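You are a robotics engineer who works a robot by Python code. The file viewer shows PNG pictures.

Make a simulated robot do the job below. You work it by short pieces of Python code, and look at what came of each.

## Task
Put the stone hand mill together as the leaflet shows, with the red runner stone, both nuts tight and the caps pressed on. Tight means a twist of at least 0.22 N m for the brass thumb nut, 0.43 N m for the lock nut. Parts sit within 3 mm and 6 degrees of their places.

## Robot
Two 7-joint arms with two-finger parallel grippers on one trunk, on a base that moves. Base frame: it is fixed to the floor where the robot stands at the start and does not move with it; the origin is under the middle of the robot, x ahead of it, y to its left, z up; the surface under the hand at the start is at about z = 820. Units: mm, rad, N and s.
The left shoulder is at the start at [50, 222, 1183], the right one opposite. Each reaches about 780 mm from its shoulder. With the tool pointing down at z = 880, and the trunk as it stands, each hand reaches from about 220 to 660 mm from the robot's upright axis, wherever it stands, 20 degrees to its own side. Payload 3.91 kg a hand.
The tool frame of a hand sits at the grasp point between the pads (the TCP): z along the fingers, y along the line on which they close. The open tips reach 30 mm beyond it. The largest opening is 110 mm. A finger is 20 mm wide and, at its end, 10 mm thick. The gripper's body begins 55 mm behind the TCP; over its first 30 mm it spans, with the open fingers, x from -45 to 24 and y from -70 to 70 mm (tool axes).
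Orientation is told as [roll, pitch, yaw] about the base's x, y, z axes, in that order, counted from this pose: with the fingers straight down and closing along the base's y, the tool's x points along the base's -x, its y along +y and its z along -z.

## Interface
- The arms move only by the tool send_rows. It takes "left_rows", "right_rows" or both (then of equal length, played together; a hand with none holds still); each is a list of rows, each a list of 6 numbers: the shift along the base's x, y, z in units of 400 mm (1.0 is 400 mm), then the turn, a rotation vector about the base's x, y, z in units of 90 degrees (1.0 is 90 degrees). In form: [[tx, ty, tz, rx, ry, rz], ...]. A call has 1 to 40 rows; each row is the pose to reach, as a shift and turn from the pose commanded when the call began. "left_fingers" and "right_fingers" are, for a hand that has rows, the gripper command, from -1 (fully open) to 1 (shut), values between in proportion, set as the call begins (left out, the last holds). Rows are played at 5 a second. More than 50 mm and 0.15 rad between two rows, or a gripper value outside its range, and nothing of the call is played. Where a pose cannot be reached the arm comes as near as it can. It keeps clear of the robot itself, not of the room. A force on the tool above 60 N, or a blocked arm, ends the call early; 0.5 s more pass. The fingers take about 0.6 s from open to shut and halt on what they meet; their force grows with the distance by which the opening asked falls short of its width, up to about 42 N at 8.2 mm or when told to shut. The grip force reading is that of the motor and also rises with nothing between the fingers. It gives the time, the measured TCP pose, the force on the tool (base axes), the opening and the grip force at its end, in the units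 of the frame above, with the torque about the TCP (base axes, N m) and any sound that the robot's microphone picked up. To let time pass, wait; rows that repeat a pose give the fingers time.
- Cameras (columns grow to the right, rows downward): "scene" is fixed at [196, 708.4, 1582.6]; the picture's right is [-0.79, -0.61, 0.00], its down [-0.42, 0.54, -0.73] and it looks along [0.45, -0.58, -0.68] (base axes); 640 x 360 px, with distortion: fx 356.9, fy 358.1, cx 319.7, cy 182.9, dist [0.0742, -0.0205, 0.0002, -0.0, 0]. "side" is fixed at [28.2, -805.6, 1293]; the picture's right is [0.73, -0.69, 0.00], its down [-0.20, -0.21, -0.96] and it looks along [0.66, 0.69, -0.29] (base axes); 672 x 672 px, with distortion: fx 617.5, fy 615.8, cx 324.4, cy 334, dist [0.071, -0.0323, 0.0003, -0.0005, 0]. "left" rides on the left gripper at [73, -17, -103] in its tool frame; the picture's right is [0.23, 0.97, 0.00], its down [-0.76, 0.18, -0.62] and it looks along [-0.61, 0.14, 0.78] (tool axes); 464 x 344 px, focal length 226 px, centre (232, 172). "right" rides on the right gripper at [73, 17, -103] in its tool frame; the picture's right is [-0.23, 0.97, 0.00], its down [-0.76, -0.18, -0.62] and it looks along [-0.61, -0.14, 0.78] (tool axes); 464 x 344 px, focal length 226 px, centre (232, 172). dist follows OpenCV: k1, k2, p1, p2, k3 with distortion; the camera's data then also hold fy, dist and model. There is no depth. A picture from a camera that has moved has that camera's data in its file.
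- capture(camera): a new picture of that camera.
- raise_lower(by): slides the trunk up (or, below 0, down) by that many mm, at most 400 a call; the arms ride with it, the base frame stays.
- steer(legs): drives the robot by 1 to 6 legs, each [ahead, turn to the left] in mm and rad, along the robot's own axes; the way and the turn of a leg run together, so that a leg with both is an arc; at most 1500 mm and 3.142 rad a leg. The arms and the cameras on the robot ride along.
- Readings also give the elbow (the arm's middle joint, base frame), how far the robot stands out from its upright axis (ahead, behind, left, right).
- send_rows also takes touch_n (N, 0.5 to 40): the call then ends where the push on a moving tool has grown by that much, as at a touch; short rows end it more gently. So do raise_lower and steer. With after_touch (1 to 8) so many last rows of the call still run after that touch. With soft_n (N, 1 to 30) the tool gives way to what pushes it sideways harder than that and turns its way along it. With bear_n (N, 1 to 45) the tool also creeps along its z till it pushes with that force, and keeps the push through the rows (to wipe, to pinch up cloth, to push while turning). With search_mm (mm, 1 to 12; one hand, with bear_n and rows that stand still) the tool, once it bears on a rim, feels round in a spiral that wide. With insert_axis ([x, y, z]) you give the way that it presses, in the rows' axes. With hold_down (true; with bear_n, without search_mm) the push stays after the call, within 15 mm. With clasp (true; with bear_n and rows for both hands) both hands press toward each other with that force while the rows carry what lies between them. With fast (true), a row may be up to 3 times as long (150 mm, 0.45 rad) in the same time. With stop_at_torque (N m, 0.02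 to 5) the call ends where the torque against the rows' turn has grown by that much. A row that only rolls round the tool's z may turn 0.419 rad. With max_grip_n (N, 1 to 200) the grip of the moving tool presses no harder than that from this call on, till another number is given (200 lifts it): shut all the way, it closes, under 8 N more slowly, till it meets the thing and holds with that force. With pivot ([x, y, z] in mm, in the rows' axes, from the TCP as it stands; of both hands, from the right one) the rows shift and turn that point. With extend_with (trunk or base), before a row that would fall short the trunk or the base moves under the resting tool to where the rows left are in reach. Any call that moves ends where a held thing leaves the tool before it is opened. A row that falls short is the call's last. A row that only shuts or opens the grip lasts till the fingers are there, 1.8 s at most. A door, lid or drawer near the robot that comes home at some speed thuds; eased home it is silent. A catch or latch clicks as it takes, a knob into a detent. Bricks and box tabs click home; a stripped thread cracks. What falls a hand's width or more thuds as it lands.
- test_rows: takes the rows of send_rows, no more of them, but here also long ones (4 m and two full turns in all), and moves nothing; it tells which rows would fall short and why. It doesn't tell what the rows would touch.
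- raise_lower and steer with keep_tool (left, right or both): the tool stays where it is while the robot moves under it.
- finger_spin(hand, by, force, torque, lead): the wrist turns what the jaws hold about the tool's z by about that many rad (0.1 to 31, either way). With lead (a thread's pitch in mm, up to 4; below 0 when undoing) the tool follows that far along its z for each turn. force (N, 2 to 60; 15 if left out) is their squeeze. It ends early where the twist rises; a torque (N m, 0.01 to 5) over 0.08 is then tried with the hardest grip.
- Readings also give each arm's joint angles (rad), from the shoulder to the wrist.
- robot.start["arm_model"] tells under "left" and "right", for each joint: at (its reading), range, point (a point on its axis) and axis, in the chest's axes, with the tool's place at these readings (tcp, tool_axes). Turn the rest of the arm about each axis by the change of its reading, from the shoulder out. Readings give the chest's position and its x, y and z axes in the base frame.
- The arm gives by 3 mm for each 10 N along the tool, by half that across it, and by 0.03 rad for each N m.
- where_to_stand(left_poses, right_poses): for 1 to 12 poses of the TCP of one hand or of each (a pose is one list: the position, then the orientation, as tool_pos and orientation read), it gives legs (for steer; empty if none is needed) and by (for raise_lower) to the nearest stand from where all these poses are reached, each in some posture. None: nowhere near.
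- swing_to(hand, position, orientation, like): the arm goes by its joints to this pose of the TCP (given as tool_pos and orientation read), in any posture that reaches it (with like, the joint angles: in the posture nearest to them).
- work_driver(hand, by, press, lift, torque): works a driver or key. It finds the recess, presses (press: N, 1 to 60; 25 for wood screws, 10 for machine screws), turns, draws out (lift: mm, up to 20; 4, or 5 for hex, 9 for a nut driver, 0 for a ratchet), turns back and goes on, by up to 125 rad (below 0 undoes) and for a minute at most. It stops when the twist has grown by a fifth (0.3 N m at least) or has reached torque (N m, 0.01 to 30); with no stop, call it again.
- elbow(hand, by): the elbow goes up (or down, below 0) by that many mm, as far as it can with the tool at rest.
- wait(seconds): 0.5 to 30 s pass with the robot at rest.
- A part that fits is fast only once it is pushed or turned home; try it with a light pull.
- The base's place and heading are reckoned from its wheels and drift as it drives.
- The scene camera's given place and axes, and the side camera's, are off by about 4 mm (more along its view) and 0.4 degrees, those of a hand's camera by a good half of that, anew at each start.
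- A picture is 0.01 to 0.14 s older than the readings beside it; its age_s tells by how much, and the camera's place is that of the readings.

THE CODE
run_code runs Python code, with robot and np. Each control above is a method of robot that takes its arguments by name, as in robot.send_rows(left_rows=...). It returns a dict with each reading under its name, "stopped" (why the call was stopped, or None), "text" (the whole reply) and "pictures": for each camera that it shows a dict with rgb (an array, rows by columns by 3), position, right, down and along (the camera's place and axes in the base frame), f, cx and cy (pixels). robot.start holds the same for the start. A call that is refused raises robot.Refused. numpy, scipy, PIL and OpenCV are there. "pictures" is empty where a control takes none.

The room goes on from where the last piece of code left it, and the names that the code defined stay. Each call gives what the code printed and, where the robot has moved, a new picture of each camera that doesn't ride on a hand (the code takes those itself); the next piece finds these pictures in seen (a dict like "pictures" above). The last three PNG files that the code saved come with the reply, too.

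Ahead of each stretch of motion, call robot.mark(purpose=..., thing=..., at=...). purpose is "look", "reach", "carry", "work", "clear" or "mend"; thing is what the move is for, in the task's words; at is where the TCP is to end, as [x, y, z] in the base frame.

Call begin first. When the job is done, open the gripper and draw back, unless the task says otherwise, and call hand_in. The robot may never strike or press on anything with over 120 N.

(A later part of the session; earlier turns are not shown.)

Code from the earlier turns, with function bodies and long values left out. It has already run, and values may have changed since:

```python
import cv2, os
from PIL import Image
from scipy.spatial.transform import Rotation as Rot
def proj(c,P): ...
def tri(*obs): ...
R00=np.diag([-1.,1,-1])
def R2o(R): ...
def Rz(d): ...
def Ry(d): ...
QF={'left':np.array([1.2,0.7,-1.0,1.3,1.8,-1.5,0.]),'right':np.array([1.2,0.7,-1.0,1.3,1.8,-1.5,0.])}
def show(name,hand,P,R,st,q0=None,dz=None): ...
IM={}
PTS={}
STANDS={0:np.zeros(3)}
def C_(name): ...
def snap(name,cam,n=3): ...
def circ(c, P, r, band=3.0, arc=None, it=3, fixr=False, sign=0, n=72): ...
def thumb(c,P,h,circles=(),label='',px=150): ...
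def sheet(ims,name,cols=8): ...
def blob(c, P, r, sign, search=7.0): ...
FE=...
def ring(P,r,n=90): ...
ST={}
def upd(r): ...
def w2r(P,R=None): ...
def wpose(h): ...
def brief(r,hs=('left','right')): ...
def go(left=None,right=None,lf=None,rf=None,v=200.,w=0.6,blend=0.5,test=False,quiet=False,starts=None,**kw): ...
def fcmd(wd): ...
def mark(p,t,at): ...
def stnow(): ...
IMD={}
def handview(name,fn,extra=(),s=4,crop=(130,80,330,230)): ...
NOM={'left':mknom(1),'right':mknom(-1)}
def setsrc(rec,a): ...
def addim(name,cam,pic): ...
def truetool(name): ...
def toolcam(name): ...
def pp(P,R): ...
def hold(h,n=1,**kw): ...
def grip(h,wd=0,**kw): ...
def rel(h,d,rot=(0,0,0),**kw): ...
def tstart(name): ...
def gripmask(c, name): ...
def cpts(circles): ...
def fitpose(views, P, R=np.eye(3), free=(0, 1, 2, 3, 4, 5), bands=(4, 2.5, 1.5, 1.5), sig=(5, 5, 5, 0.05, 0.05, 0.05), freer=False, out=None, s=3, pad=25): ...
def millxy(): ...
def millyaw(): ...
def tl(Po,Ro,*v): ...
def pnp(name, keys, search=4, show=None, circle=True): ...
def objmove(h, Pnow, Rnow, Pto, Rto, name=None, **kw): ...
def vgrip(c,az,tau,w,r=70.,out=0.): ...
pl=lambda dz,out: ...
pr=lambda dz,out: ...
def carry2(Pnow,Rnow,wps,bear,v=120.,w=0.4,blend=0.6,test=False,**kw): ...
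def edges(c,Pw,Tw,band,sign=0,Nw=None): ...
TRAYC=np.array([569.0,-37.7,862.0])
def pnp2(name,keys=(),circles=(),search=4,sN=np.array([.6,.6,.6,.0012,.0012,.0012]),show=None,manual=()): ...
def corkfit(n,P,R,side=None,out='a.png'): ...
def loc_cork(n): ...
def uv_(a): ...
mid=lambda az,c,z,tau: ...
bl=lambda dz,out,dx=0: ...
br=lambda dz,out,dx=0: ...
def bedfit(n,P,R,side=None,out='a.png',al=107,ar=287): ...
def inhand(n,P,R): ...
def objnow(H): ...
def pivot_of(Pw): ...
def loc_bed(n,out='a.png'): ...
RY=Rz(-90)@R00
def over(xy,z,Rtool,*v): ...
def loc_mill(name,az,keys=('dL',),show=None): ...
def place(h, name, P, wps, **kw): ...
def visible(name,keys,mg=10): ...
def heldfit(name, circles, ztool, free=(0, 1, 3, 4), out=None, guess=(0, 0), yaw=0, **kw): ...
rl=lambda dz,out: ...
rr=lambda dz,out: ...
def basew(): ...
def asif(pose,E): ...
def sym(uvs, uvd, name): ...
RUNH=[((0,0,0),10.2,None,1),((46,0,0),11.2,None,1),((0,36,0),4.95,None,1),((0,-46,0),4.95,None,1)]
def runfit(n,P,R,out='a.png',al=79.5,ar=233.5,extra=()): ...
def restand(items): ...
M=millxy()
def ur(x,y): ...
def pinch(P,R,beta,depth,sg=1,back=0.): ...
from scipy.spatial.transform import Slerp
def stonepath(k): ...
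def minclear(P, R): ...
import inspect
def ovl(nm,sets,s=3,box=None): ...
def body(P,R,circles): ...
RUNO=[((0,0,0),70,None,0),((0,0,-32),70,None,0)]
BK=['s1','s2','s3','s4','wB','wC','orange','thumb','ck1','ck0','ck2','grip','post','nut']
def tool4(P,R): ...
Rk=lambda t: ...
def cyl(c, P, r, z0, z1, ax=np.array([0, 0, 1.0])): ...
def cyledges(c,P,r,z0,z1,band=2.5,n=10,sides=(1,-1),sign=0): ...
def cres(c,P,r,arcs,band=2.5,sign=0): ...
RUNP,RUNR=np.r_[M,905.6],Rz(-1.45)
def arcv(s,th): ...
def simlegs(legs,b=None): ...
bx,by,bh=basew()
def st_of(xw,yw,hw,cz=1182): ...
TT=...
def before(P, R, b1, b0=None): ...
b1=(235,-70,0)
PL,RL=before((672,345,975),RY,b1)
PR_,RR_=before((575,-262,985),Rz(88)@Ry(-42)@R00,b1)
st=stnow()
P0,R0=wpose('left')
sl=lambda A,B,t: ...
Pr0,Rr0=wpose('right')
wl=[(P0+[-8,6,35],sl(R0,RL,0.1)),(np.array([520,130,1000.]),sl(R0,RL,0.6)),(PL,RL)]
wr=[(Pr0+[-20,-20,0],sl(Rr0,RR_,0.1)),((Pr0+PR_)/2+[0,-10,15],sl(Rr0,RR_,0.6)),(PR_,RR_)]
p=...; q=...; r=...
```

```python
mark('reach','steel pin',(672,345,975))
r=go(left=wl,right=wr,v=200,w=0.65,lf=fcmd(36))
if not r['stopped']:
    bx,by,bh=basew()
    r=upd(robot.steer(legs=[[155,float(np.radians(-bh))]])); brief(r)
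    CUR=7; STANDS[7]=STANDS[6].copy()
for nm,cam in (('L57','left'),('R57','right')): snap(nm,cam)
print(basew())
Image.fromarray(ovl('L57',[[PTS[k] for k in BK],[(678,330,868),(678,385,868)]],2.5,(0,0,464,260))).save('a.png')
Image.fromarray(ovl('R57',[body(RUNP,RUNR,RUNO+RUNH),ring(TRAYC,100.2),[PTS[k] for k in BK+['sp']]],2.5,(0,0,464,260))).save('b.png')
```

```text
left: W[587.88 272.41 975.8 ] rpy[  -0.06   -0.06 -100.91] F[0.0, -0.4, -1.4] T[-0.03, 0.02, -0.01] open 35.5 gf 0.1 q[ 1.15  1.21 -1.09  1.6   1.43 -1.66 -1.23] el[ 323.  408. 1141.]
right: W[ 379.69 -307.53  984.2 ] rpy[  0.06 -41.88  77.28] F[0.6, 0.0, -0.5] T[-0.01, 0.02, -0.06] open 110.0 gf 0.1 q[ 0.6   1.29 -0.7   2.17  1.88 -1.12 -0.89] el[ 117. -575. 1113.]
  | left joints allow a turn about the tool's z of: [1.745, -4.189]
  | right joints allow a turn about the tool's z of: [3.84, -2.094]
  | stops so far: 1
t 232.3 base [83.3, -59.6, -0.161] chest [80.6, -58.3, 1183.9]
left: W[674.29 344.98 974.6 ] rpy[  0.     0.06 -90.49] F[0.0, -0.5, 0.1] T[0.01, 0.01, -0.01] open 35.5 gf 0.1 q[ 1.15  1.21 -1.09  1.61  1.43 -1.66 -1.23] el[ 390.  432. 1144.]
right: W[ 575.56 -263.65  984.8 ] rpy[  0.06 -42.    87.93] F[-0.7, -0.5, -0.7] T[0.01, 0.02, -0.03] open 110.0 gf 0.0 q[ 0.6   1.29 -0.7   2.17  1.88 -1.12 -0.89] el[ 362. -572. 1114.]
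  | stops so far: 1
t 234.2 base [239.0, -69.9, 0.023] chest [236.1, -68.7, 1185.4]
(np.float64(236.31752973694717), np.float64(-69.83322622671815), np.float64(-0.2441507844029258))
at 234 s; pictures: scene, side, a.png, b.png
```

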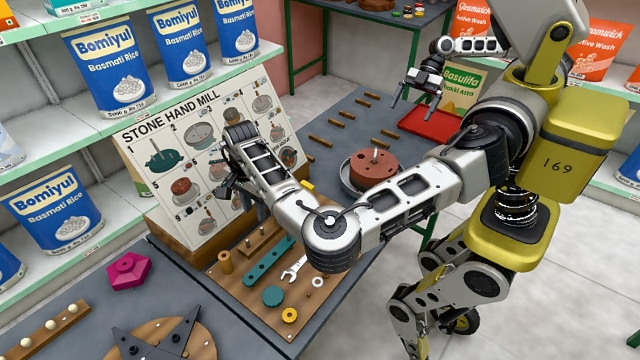

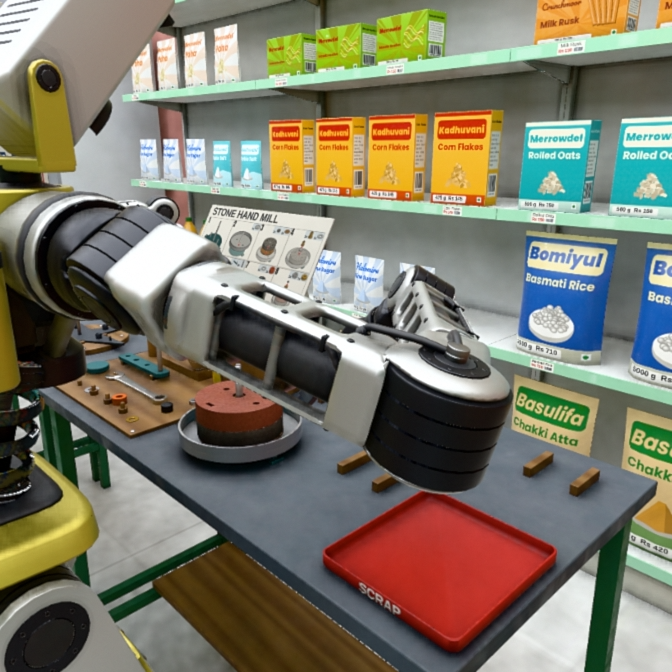

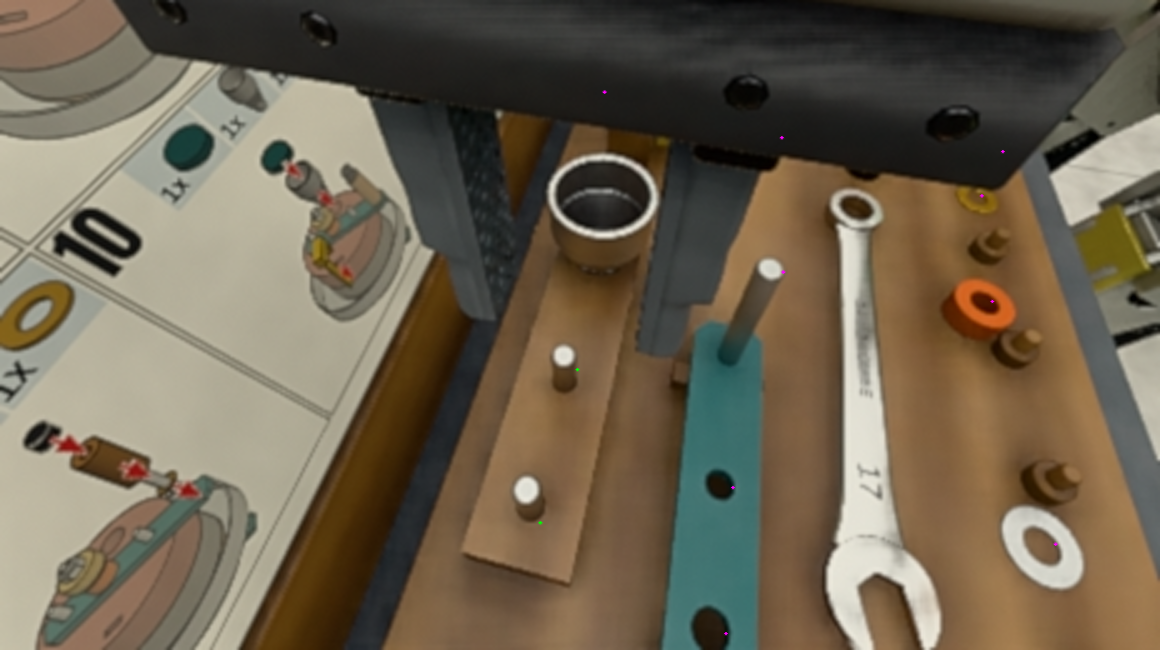

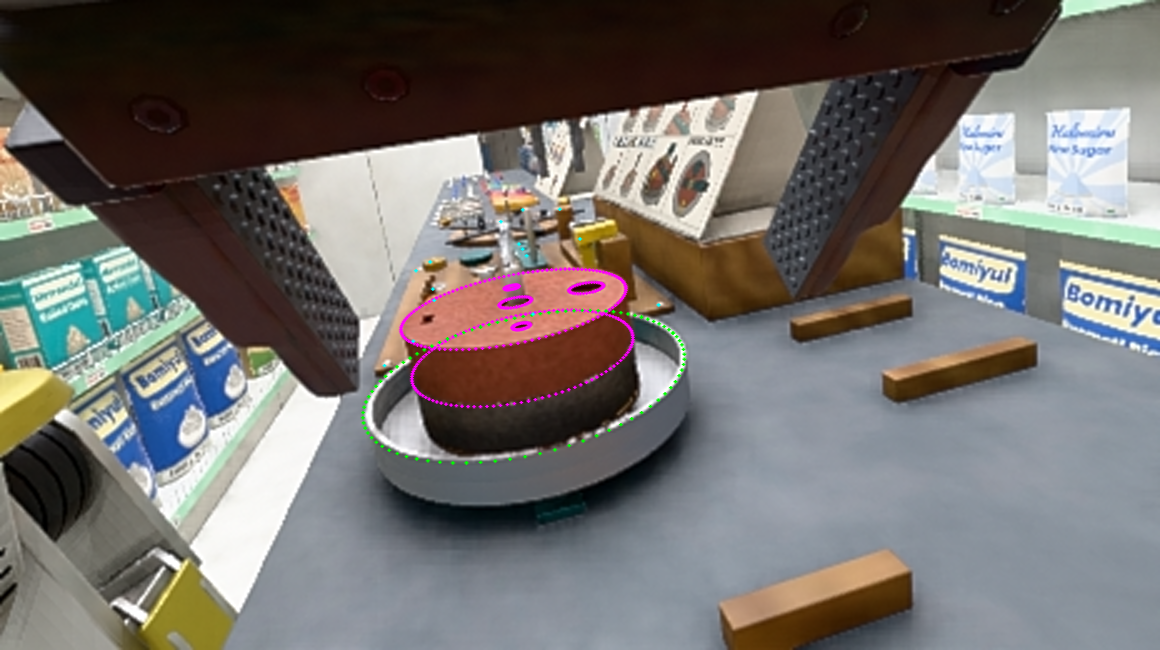

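```python
STANDS[7][2]+=np.radians(0.5)
restand([('L57',['ck2','ck0','wB','orange','post'],[]),('R57',[],[(TRAYC,100.2,(150,390),-1),(RUNP,70,(-180,40),0)])])
ims=[]
for nm in IM:
    if IM[nm]['cam'] not in NOM and nm not in('sc48',): continue
    try: c=C_(nm)
    except Exception: continue
    P=np.array([679,355,868.]); d=(P-c['position'])
    if d@c['along']<30: continue
    u,v=proj(c,P); H,W=c['rgb'].shape[:2]
    if not(15<u<W-15 and 15<v<H-15): continue
    if gripmask(c,nm)[int(v),int(u)]: continue
    if np.linalg.norm(d)>520: continue
    print(nm,c['position'].round(0),round(np.linalg.norm(d)),nm in IMD)
    ims.append(thumb(c,P,60,[],nm,200))
sheet(ims,'a.png',6)
```

```text
pnp L57 [-1.04 -0.53  0.16] [0.1  0.04 0.2 ] res [0.06 0.43 0.38 0.23 0.24] 
pnp R57 [ 0.6   0.54 -1.08] [-0.17 -0.02 -0.04] res [] edge med 0.16 n 150
pnp L57 [ 0.59 -0.72 -0.02] [0.09 0.08 0.14] res [0.06 0.44 0.39 0.22 0.23] 
pnp R57 [ 0.1   0.77 -0.24] [-0.16  0.03 -0.04] res [] edge med 0.17 n 150
stand [-2.85 -9.68] -0.9825165162218583
Traceback (most recent call last):
  File "code103", line 12, in <module>
    if gripmask(c,nm)[int(v),int(u)]: continue
       ~~~~~~~~^^^^^^
  File "code23", line 21, in gripmask
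    t=tcam(rec['cam']); w=rec['open']/2
                          ~~~^^^^^^^^
KeyError: 'open'
at 234 s; pictures: none, as the robot has not moved
```

```python
def views_of(P,maxd=520,h=60,px=200,out='a.png',cols=6):
    ims=[];L=[]
    for nm in IM:
        if IM[nm]['cam'] not in NOM: continue
        try: c=C_(nm)
        except Exception: continue
        P=np.array(P,float); d=(P-c['position'])
        if d@c['along']<30 or np.linalg.norm(d)>maxd: continue
        u,v=proj(c,P); H,W=c['rgb'].shape[:2]
        if not(8<u<W-8 and 8<v<H-8): continue
        if 'open' in IM[nm] and gripmask(c,nm)[int(v),int(u)]: continue
        print(nm,c['position'].round(0),round(np.linalg.norm(d)),nm in IMD); L.append(nm)
        ims.append(thumb(c,P,h,[],nm,px))
    if ims: sheet(ims,out,cols)
    return L
views_of((679,355,868))
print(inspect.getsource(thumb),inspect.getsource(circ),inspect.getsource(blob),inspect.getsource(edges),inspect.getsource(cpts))
```

```text
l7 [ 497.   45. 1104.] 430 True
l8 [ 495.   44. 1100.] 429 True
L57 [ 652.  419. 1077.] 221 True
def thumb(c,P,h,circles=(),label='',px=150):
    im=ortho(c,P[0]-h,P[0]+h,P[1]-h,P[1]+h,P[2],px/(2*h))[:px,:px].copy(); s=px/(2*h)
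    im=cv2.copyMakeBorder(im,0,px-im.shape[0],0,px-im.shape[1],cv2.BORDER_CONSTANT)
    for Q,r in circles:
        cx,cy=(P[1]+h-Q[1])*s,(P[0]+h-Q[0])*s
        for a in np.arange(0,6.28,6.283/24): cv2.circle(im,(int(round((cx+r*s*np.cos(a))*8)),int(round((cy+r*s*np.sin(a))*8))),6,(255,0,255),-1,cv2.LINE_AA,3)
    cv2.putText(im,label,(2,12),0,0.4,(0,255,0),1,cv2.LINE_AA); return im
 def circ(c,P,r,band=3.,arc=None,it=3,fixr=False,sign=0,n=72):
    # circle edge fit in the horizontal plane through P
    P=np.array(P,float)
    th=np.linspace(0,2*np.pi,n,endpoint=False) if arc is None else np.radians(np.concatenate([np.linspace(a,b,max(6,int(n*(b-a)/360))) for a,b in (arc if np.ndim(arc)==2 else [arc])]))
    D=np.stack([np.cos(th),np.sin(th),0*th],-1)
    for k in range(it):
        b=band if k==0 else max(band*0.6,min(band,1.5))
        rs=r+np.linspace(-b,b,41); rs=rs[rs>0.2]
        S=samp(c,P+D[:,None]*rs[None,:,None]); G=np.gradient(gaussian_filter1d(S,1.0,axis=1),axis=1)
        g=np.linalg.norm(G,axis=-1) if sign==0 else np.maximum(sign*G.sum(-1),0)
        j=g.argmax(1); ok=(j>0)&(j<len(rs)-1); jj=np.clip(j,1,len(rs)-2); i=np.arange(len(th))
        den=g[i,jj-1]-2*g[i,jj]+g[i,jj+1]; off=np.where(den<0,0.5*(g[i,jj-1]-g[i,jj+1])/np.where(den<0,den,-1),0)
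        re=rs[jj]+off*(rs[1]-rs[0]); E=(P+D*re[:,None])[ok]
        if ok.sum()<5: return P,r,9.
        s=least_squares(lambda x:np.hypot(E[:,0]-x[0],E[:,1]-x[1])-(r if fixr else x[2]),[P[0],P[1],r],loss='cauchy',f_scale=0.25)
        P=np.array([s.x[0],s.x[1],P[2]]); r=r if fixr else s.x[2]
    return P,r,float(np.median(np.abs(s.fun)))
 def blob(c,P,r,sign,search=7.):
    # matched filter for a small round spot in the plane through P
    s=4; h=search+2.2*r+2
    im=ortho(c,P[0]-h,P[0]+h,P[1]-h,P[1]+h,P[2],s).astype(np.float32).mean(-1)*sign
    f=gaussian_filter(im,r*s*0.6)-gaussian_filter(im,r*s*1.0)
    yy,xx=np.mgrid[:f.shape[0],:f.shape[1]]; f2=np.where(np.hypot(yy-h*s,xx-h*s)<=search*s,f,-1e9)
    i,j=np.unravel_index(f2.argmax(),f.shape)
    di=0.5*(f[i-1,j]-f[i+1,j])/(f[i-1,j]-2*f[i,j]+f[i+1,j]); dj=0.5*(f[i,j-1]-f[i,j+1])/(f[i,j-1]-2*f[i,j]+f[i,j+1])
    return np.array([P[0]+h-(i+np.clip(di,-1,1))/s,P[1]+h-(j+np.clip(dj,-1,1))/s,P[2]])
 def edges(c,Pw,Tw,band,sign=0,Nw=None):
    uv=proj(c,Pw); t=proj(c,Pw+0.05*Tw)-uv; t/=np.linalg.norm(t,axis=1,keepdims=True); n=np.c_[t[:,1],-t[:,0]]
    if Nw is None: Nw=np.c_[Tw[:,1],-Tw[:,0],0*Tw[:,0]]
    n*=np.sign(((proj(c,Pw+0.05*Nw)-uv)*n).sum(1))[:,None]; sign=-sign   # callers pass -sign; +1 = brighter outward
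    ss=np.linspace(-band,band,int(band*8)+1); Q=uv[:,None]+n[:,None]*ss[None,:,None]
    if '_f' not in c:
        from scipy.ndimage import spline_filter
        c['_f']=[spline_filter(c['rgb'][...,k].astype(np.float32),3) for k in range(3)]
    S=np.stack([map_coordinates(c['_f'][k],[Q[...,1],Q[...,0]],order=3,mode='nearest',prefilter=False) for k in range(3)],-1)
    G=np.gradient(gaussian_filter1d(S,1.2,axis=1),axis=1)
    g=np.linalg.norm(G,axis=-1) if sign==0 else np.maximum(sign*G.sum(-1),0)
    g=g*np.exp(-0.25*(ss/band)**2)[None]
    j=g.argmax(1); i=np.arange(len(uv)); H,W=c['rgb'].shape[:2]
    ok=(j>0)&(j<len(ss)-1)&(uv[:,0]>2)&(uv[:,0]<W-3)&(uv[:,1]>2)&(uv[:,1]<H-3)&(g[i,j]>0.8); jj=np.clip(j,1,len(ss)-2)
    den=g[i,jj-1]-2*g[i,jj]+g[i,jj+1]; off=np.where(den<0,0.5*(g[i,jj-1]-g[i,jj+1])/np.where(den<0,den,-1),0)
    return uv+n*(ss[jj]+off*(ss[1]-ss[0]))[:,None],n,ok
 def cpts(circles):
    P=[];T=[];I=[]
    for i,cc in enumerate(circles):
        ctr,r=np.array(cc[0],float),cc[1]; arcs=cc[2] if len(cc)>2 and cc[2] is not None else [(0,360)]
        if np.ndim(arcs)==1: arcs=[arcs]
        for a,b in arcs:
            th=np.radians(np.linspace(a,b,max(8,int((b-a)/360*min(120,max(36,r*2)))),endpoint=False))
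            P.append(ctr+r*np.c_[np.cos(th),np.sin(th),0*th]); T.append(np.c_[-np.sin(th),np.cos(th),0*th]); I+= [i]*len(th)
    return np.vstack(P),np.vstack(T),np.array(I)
at 234 s; pictures: a.png
```

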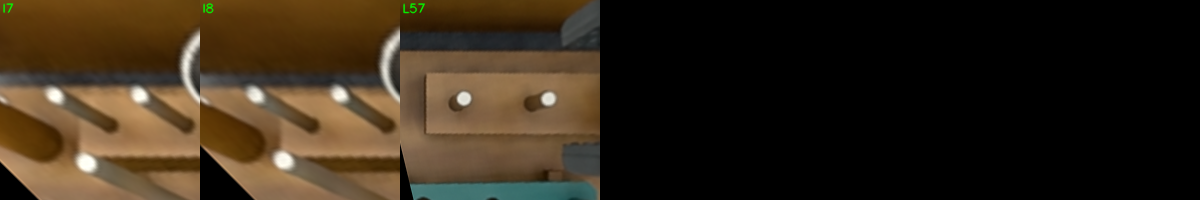

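```python
def tritop(names,P,r,sign=1,search=14):
    obs=[]
    for nm in names:
        c=C_(nm); Q=blob(c,np.array(P,float),r,sign,search); Q2,r2,e=circ(c,Q,r,1.5,sign=-sign)
        obs.append((c,proj(c,Q2 if e<0.4 else Q)))
    return tri(*obs),obs
pins=[]
for P in((680,327,872),(680,378,872)):
    X,obs=tritop(['l7','l8','L57'],P,4,search=9); print(X)
    X=X[0] if isinstance(X,tuple) else X
    print(circ(C_('L57'),X,4,1.5,sign=-1)); pins.append(np.array(X))
def zoom(nm,P,h,s,sets=()):
    c=C_(nm); u,v=proj(c,np.array(P,float)).round().astype(int); H,W=c['rgb'].shape[:2]
    return ovl(nm,sets,s,(max(0,u-h),max(0,v-h),min(W,u+h),min(H,v+h)))
def cat(ims,fn):
    H=max(i.shape[0] for i in ims); Image.fromarray(np.hstack([cv2.copyMakeBorder(i,0,H-i.shape[0],0,4,cv2.BORDER_CONSTANT) for i in ims])).save(fn)
S=[np.vstack([ring(p,4,16) for p in pins]),np.vstack([ring(np.r_[p[:2],848],4.7,16) for p in pins])]
cat([zoom('L57',(680,355,860),50,7,S),zoom('l8',(680,355,860),25,14,S)],'a.png')
```

```text
(array([679.82, 327.52, 871.42]), [array([-0.,  0.]), array([ 0.2, -0.2]), array([0.3, 0.2])])
(array([679.48, 327.7 , 871.42]), np.float64(4.0247770905282785), 0.11346448729652336)
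(array([679.73, 377.5 , 871.24]), [array([-0.2, -0.2]), array([0.2, 0.2]), array([0., 0.])])
(array([679.69, 377.52, 871.24]), np.float64(4.031517868719248), 0.04447445629199853)
at 234 s; pictures: a.png
```

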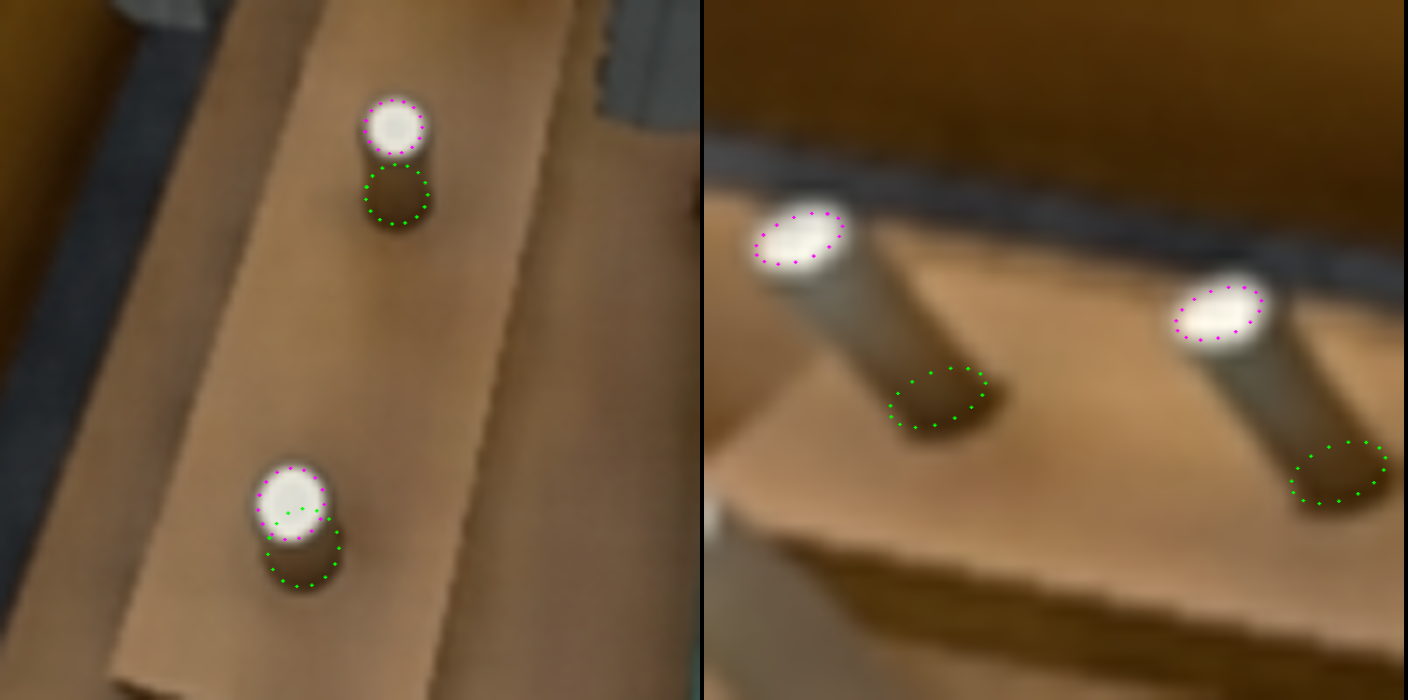

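```python
PTS['pin1']=np.array([679.6,327.6,871.3]); PTS['pin2']=np.array([679.7,377.5,871.3]); FE['pin1']=(None,4,1); FE['pin2']=(None,4,1)
Pg=np.r_[PTS['pin1'][:2],887.5]
mark('reach','steel pin',Pg)
r=go(left=[(Pg+[0,0,30],RY,150),(Pg,RY,60)],starts=tstart('L57'),lf=fcmd(28),blend=0.4)
snap('L58','left'); print(visible('L58',BK+['pin1','pin2']))
ims=pnp2('L58',['pin1','pin2','ck2','post'],sN=np.array([1,1,1,.002,.002,.002]),show='b.png')
Pt,Rt=truetool('L58'); print(Pt,'pin in tool',Rt.T@(PTS['pin1']-Pt),np.degrees(R2o(Rt)))
_=handview('L58','a.png',[(ring(PTS['pin1'],4,16),(0,255,0))])
```

```text
left: W[679.67 327.01 886.  ] rpy[  0.     0.06 -89.91] F[0.3, 0.5, 0.7] T[-0.04, 0.03, -0.02] open 28.6 gf 0.1 q[ 1.    1.13 -1.15  1.54  1.34 -1.46 -1.2 ] el[ 401.  417. 1111.]
  | left joints allow a turn about the tool's z of: [1.745, -4.189]
  | stops so far: 1
t 235.8 base [239.4, -69.9, 0.023] chest [236.6, -68.6, 1185.4]
['ck2', 'pin1', 'pin2']
pnp L58 [-0.89 -0.45 -1.  ] [ 0.15  0.01 -0.6 ] res [0.78 0.12 1.11 1.77] 
[679.16 327.54 887.24] pin in tool [ 0.06  0.35 15.94] [  0.34   0.01 -90.35]
at 236 s; pictures: scene, side, b.png, a.png
```

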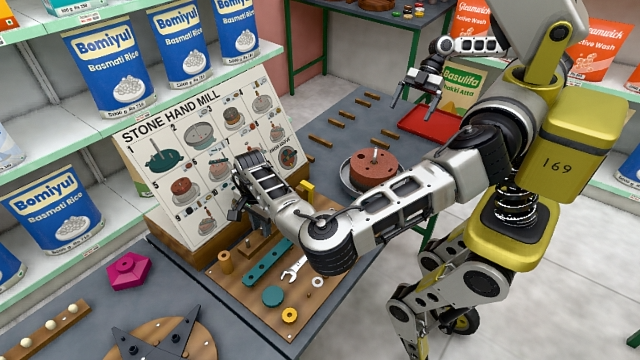

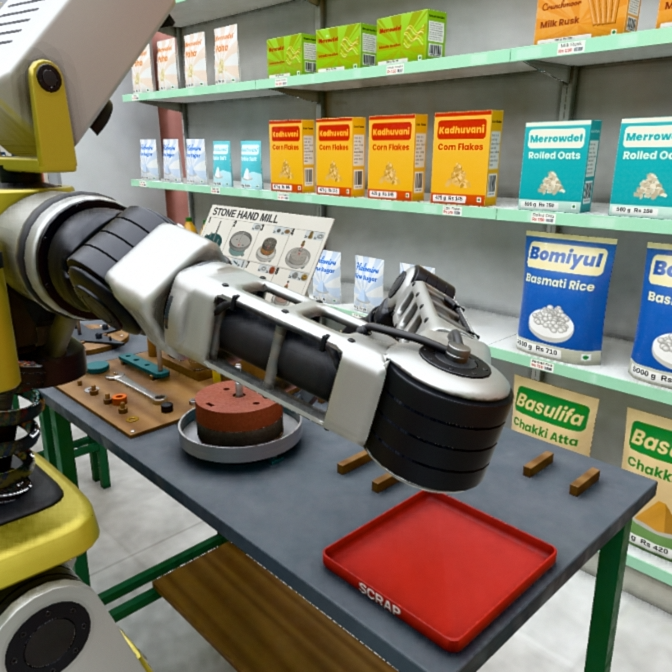

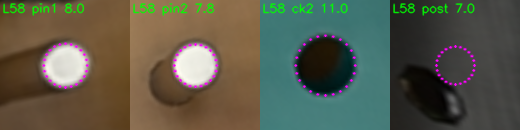

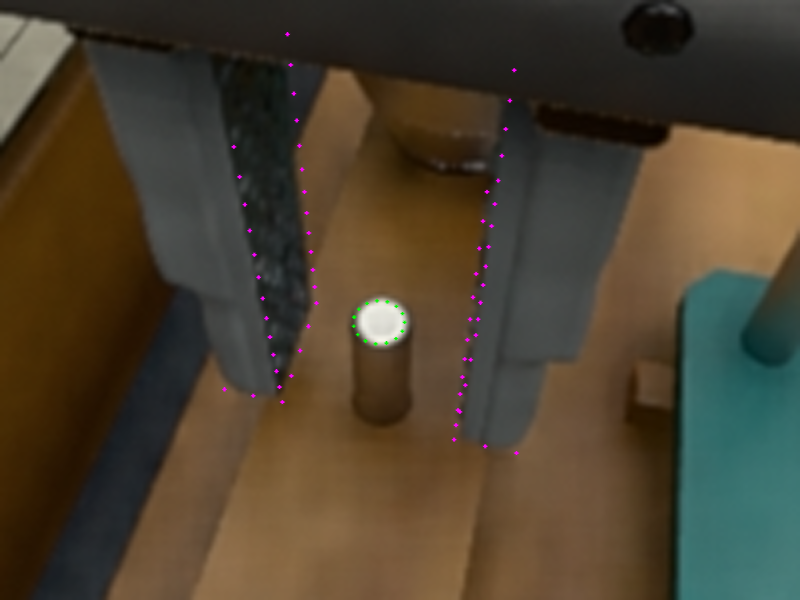

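```python
r=grip('left',0,max_grip_n=25)
holeR=RUNP+RUNR@np.array([0,-46,0]); holeL=RUNP+RUNR@np.array([0,36,0]); print(holeR,holeL)
if 6<r['left_opening']<11:
    P0,R0=wpose('left')
    mark('carry','steel pin',np.r_[holeR[:2],973])
    r=go(left=[(P0+[0,0,28],R0,45),(P0+[0,-5,90],RY,150),((655,150,995),RY,280),((615,-45,992),RY,280),(np.r_[holeR[:2]+[8,0],982],RY,150),(np.r_[holeR[:2],973],RY,60)],blend=0.4)
snap('L59','left'); snap('R59','right')
Image.fromarray(ovl('L59',[body(RUNP,RUNR,RUNO+RUNH),ring(TRAYC,100.2)],3,(60,0,400,230))).save('a.png')
Image.fromarray(zoom('R59',(569,-60,930),60,7)).save('b.png')
```

```text
left: W[679.58 327.11 886.1 ] rpy[  0.     0.06 -89.91] F[-0.7, -0.4, 0.8] T[-0.03, 0.01, 0.0] open 8.5 gf 29.0 q[ 1.    1.13 -1.15  1.54  1.34 -1.46 -1.2 ] el[ 401.  417. 1111.]
  | left_mean force: [0.02, -0.24, -0.12]
  | right_mean force: [0.09, 0.06, 0.15]
  | left joints allow a turn about the tool's z of: [1.745, -4.189]
  | stops so far: 1
t 237.1 base [239.4, -69.9, 0.023] chest [236.6, -68.7, 1185.4]
[568.07 -83.16 905.6 ] [570.15  -1.19 905.6 ]
Traceback (most recent call last):
  File "code107", line 6, in <module>
    r=go(left=[(P0+[0,0,28],R0,45),(P0+[0,-5,90],RY,150),((655,150,995),RY,280),((615,-45,992),RY,280),(np.r_[holeR[:2]+[8,0],982],RY,150),(np.r_[holeR[:2],973],RY,60)],blend=0.4)
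  File "code12", line 62, in go
    r=upd(robot.send_rows(**a,**kw))
          ~~~~~~~~~~~~~~~^^^^^^^^^^
Refused: row 8 steps farther than a row can; nothing moved
at 237 s; pictures: scene, side
```

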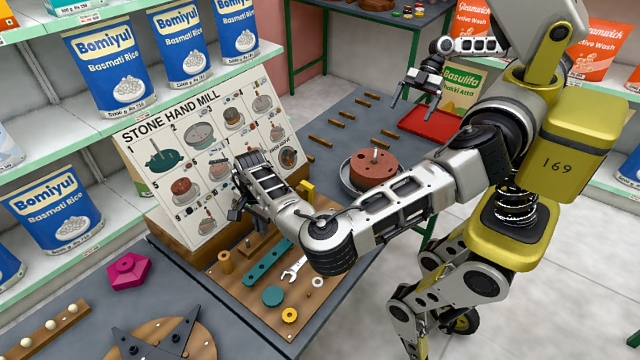

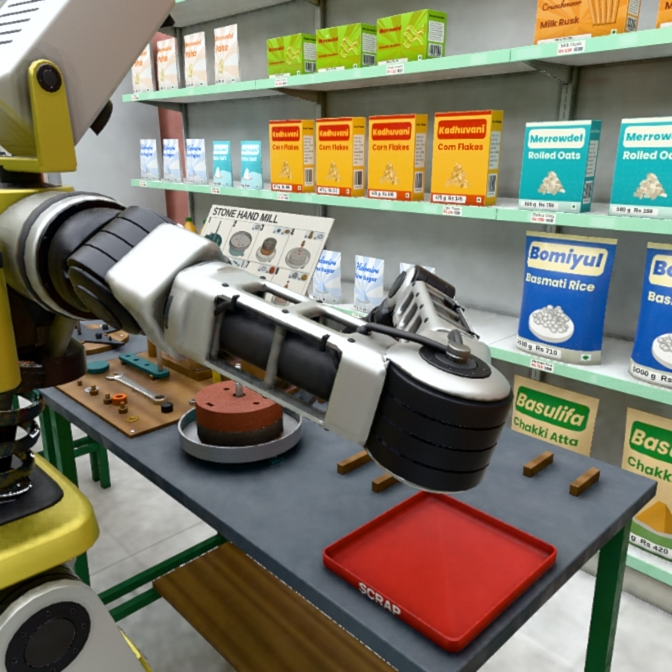

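```python
r=go(left=[(P0+[0,0,28],R0,45),(P0+[0,-5,90],RY,150),((655,150,995),RY,235),((615,-45,992),RY,235),(np.r_[holeR[:2]+[8,0],982],RY,150),(np.r_[holeR[:2],973],RY,60)],blend=0.4)
snap('L59','left'); snap('R59','right')
Image.fromarray(ovl('L59',[body(RUNP,RUNR,RUNO+RUNH),ring(TRAYC,100.2)],3,(60,0,400,230))).save('a.png')
Image.fromarray(zoom('R59',(569,-60,930),60,7)).save('b.png')
```

```text
left: W[567.62 -83.23 975.  ] rpy[  0.11   0.06 -89.91] F[0.6, 0.4, 0.2] T[0.01, 0.01, 0.02] open 8.5 gf 29.5 q[ 1.36  0.24 -1.44  1.92  1.41 -1.71  0.08] el[ 568.  214. 1128.]
  | left joints allow a turn about the tool's z of: [2.967, -2.967]
  | stops so far: 1
t 241.1 base [239.4, -69.9, 0.023] chest [237.3, -68.1, 1186.5]
at 241 s; pictures: scene, side, a.png, b.png
```

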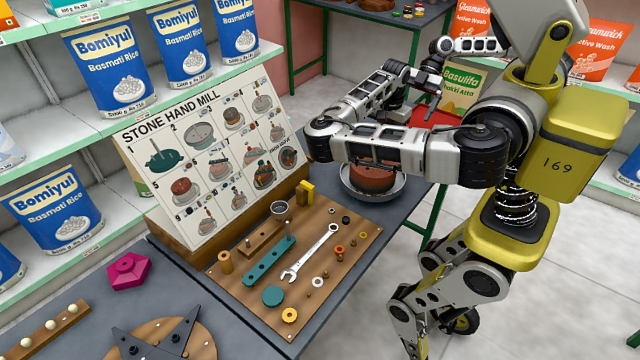

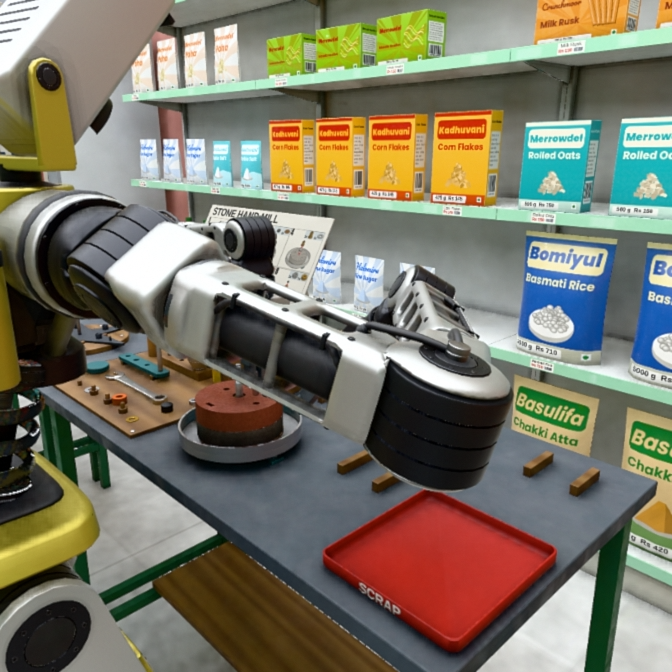

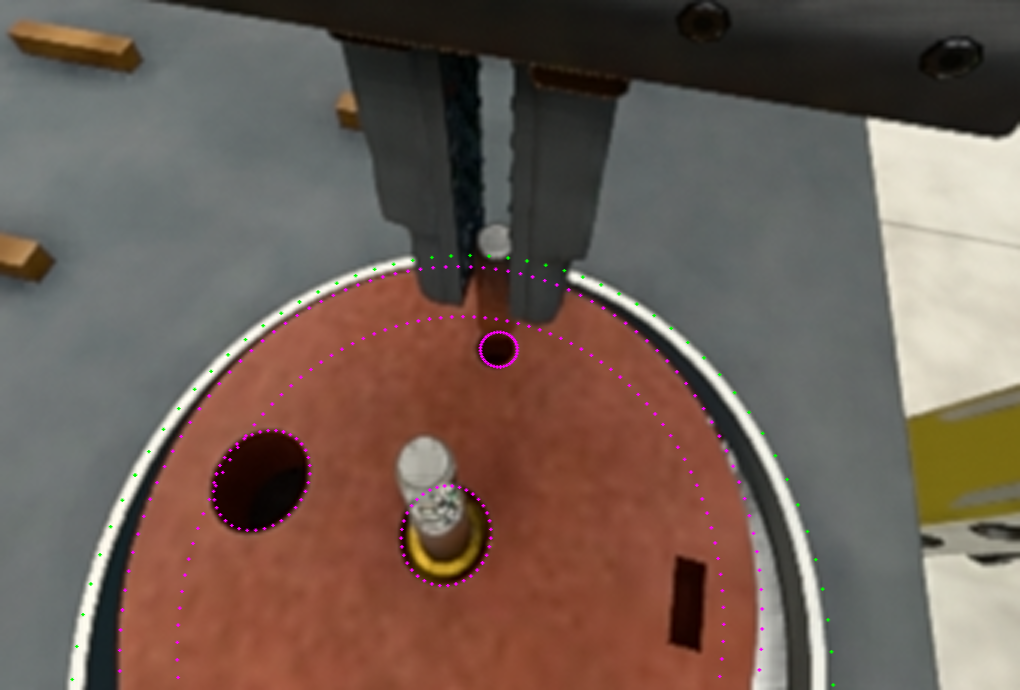

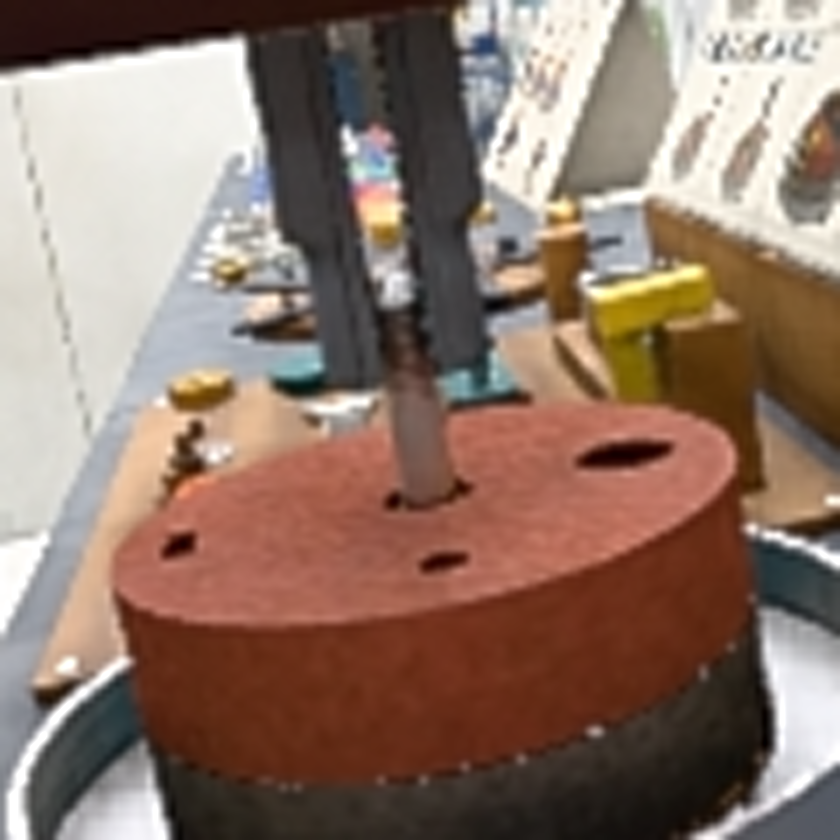

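```python
def runc(keys='cfLRo'):
    d={'c':(RUNP,10.2,None,1),'f':(RUNP+RUNR@np.array([46,0,0]),11.2,None,1),'L':(RUNP+RUNR@np.array([0,36,0]),4.95,None,1),'R':(RUNP+RUNR@np.array([0,-46,0]),4.95,None,1),'o':(RUNP,70,None,0),'t':(TRAYC,100.2,None,-1)}
    return [d[k] for k in keys]
IMD.pop('L59',None); pnp2('L59',['sp'],runc('ot'),sN=np.array([1,1,1,.002,.002,.002]),search=3)
Pq,Rq=fitpose([('L59',[RUNH[1],RUNH[3],((0,0,0),70,None,0),((0,0,0),10.2,(0,180),1)])],RUNP,RUNR,free=(0,1,2,5),bands=(2,1.5,1.2),freer=True,out='a.png')
PINC=[((0,0,0),4.0,None,-1)]
Pp,Rp,HP,HR=heldfit('L59',PINC,15.9,free=(0,1),out='b.png',freer=True); print(HP); Pt,Rt=truetool('L59'); print(Pt,np.degrees(R2o(Rt)))
print('hole',Pq+Rq@np.array([0,-46,0]))
IMD['R59']=IMD['R57'].copy()
S=[np.vstack([ring(Pp+Rt@np.array([0,0,z]),4.8,12) for z in (0,40)]),body(RUNP,RUNR,RUNH)]
cat([zoom('L59',Pp-[0,0,25],30,11,S),zoom('R59',Pp-[0,0,25],30,11,S)],'c.png')
```

```text
pnp L59 [-0.34 -0.64 -0.63] [-0.11  0.12  0.08] res [0.06] edge med 0.13 n 118
fit [568.73 -36.44 905.02] rot [ 0.    0.   -0.87] n 150 med 0.10 radii [11.41  5.08 70.22 10.34]
fit [567.75 -82.42 958.29] rot [ 0.14 -0.1  90.15] n 7 med 0.01 radii [4.11]
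[-0.05 -0.   15.9 ]
[567.79 -82.4  974.19] [ -0.14   0.1  -89.85]
hole [568.03 -82.44 905.02]
at 241 s; pictures: a.png, b.png, c.png
```

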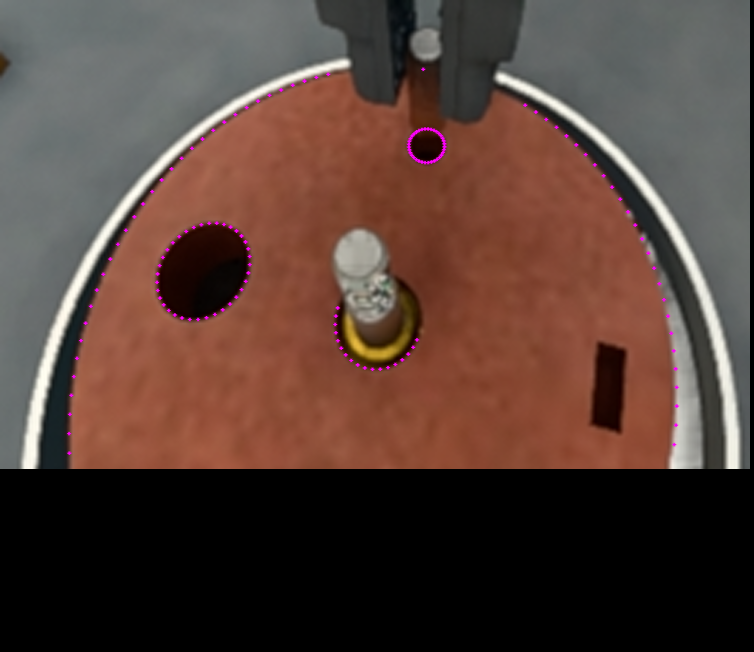

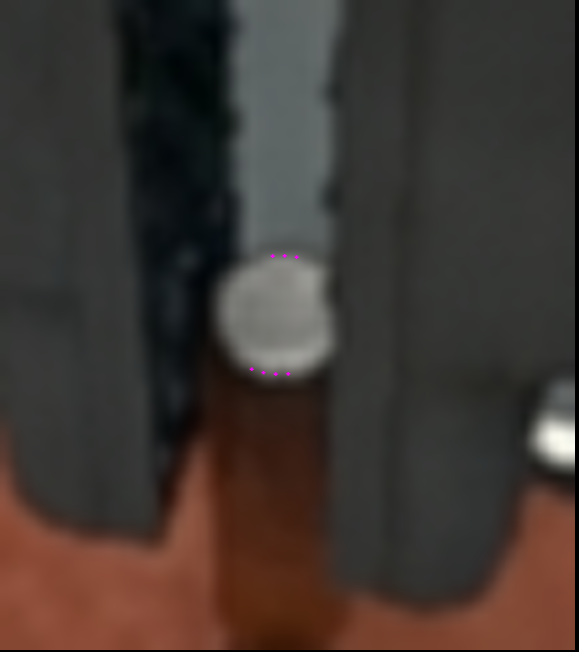

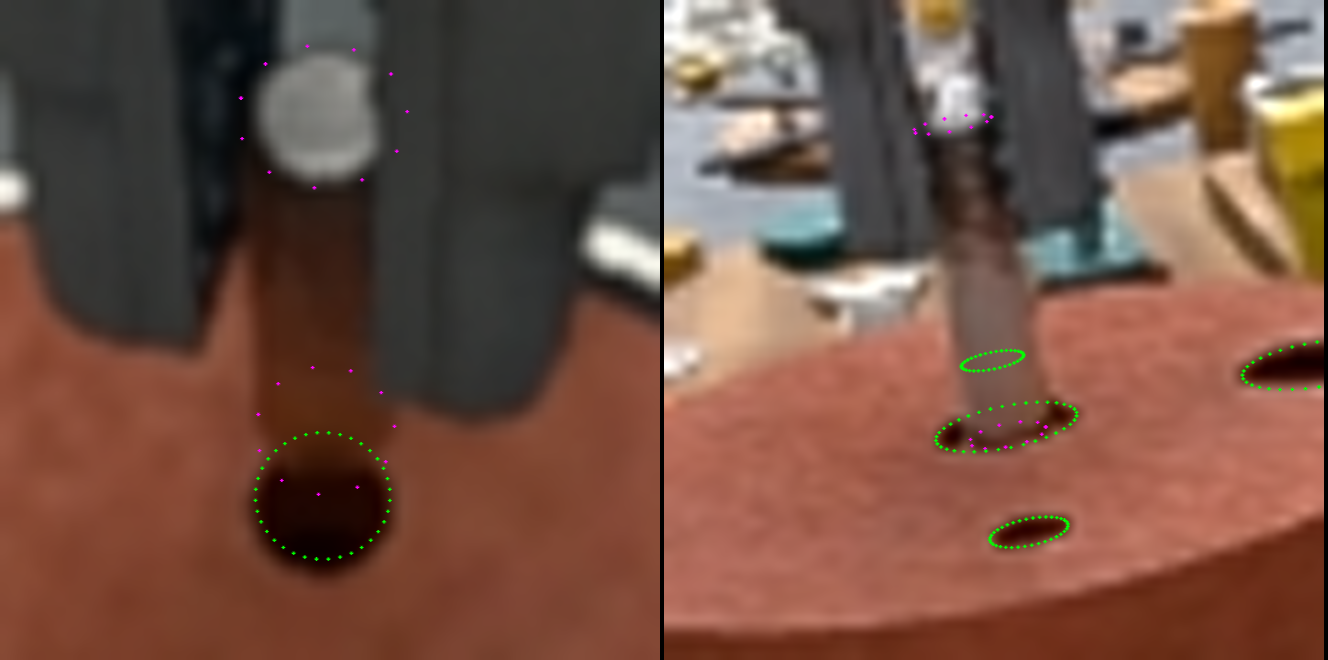

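```python
hR=Pq+Rq@np.array([0,-46,0])
mark('carry','steel pin',np.r_[hR[:2],940])
r=place('left','L59',Pp,[(np.r_[hR[:2],948],25),(np.r_[hR[:2],942],8),(np.r_[hR[:2],920.5],16)],touch_n=6,blend=0.2)
snap('L60','left'); snap('R60','right'); IMD['R60']=IMD['R57'].copy(); IMD['L60']=IMD['L59'].copy()
Pt2,Rt2=truetool('L60'); print('pin top',Pt2+Rt2@HP)
cat([zoom('L60',hR+[0,0,10],40,8),zoom('R60',hR+[0,0,10],30,11)],'c.png')
```

```text
STOPPED: stopped in row 14 (left hand): the force on the tool changed by as much as was asked; the commanded pose now lies on the row's line, as far along as the tool got
left: W[567.54 -82.03 944.  ] rpy[  0.11   0.11 -89.91] F[-0.2, 0.3, 1.8] T[0.03, -0.01, 0.02] open 8.5 gf 28.7 q[ 1.31  0.25 -1.49  1.9   1.34 -1.66  0.06] el[ 565.  212. 1110.]
  | left joints allow a turn about the tool's z of: [2.967, -2.967]
  | stops so far: 1
  | stopped in row 14 (left hand): the force on the tool changed by as much as was asked; the commanded pose now lies on the row's line, as far along as the tool got
t 244.3 base [239.4, -69.9, 0.023] chest [237.2, -68.0, 1186.4]
pin top [567.8  -81.03 928.12]
at 244 s; pictures: scene, side, c.png
```

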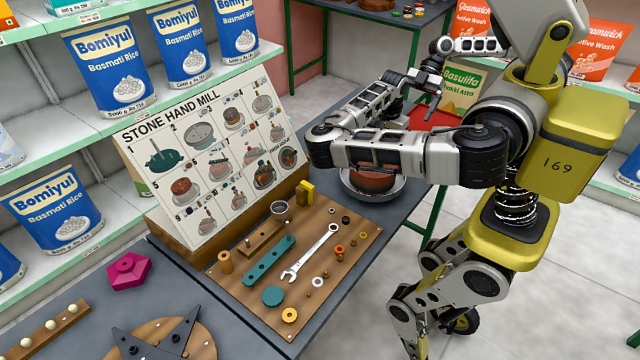

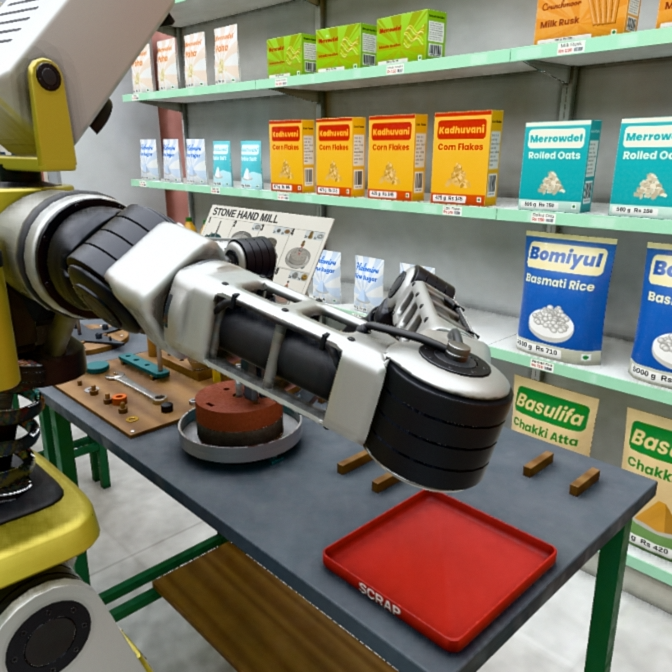

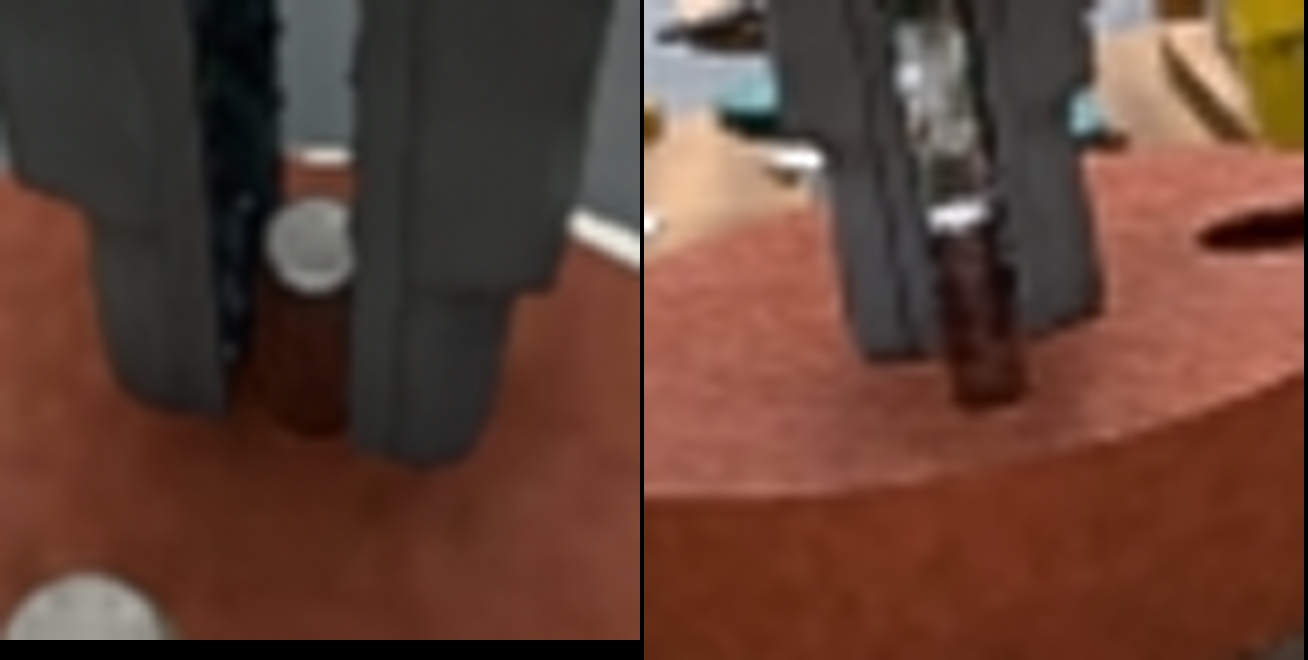

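```python
P0,R0=wpose('left'); mark('work','steel pin',P0+[0,0,-3])
r=go(left=[(P0+[0,0,-7],R0)],v=6,touch_n=14,blend=0.1)
snap('L61','left'); IMD['L61']=IMD['L59'].copy()
Pp2,_,HP2,_=heldfit('L61',PINC,15.9,free=(0,1)); print(HP2)
```

```text
STOPPED: stopped in row 7 (left hand): the force on the tool changed by as much as was asked; the commanded pose now lies on the row's line, as far along as the tool got
left: W[567.44 -82.52 943.9 ] rpy[  0.11   0.06 -89.91] F[-0.2, 0.2, 0.6] T[-0.02, -0.01, -0.02] open 8.5 gf 28.8 q[ 1.31  0.24 -1.49  1.9   1.34 -1.66  0.06] el[ 565.  212. 1110.]
  | left joints allow a turn about the tool's z of: [2.967, -2.967]
  | stops so far: 1
  | stopped in row 7 (left hand): the force on the tool changed by as much as was asked; the commanded pose now lies on the row's line, as far along as the tool got
t 246.5 base [239.4, -69.9, 0.023] chest [237.2, -68.1, 1186.3]
fit [567.76 -81.71 927.99] rot [ 0.17 -0.17 90.14] n 7 med 0.04 
[-0.23  0.02 15.9 ]
at 246 s; pictures: scene, side
```

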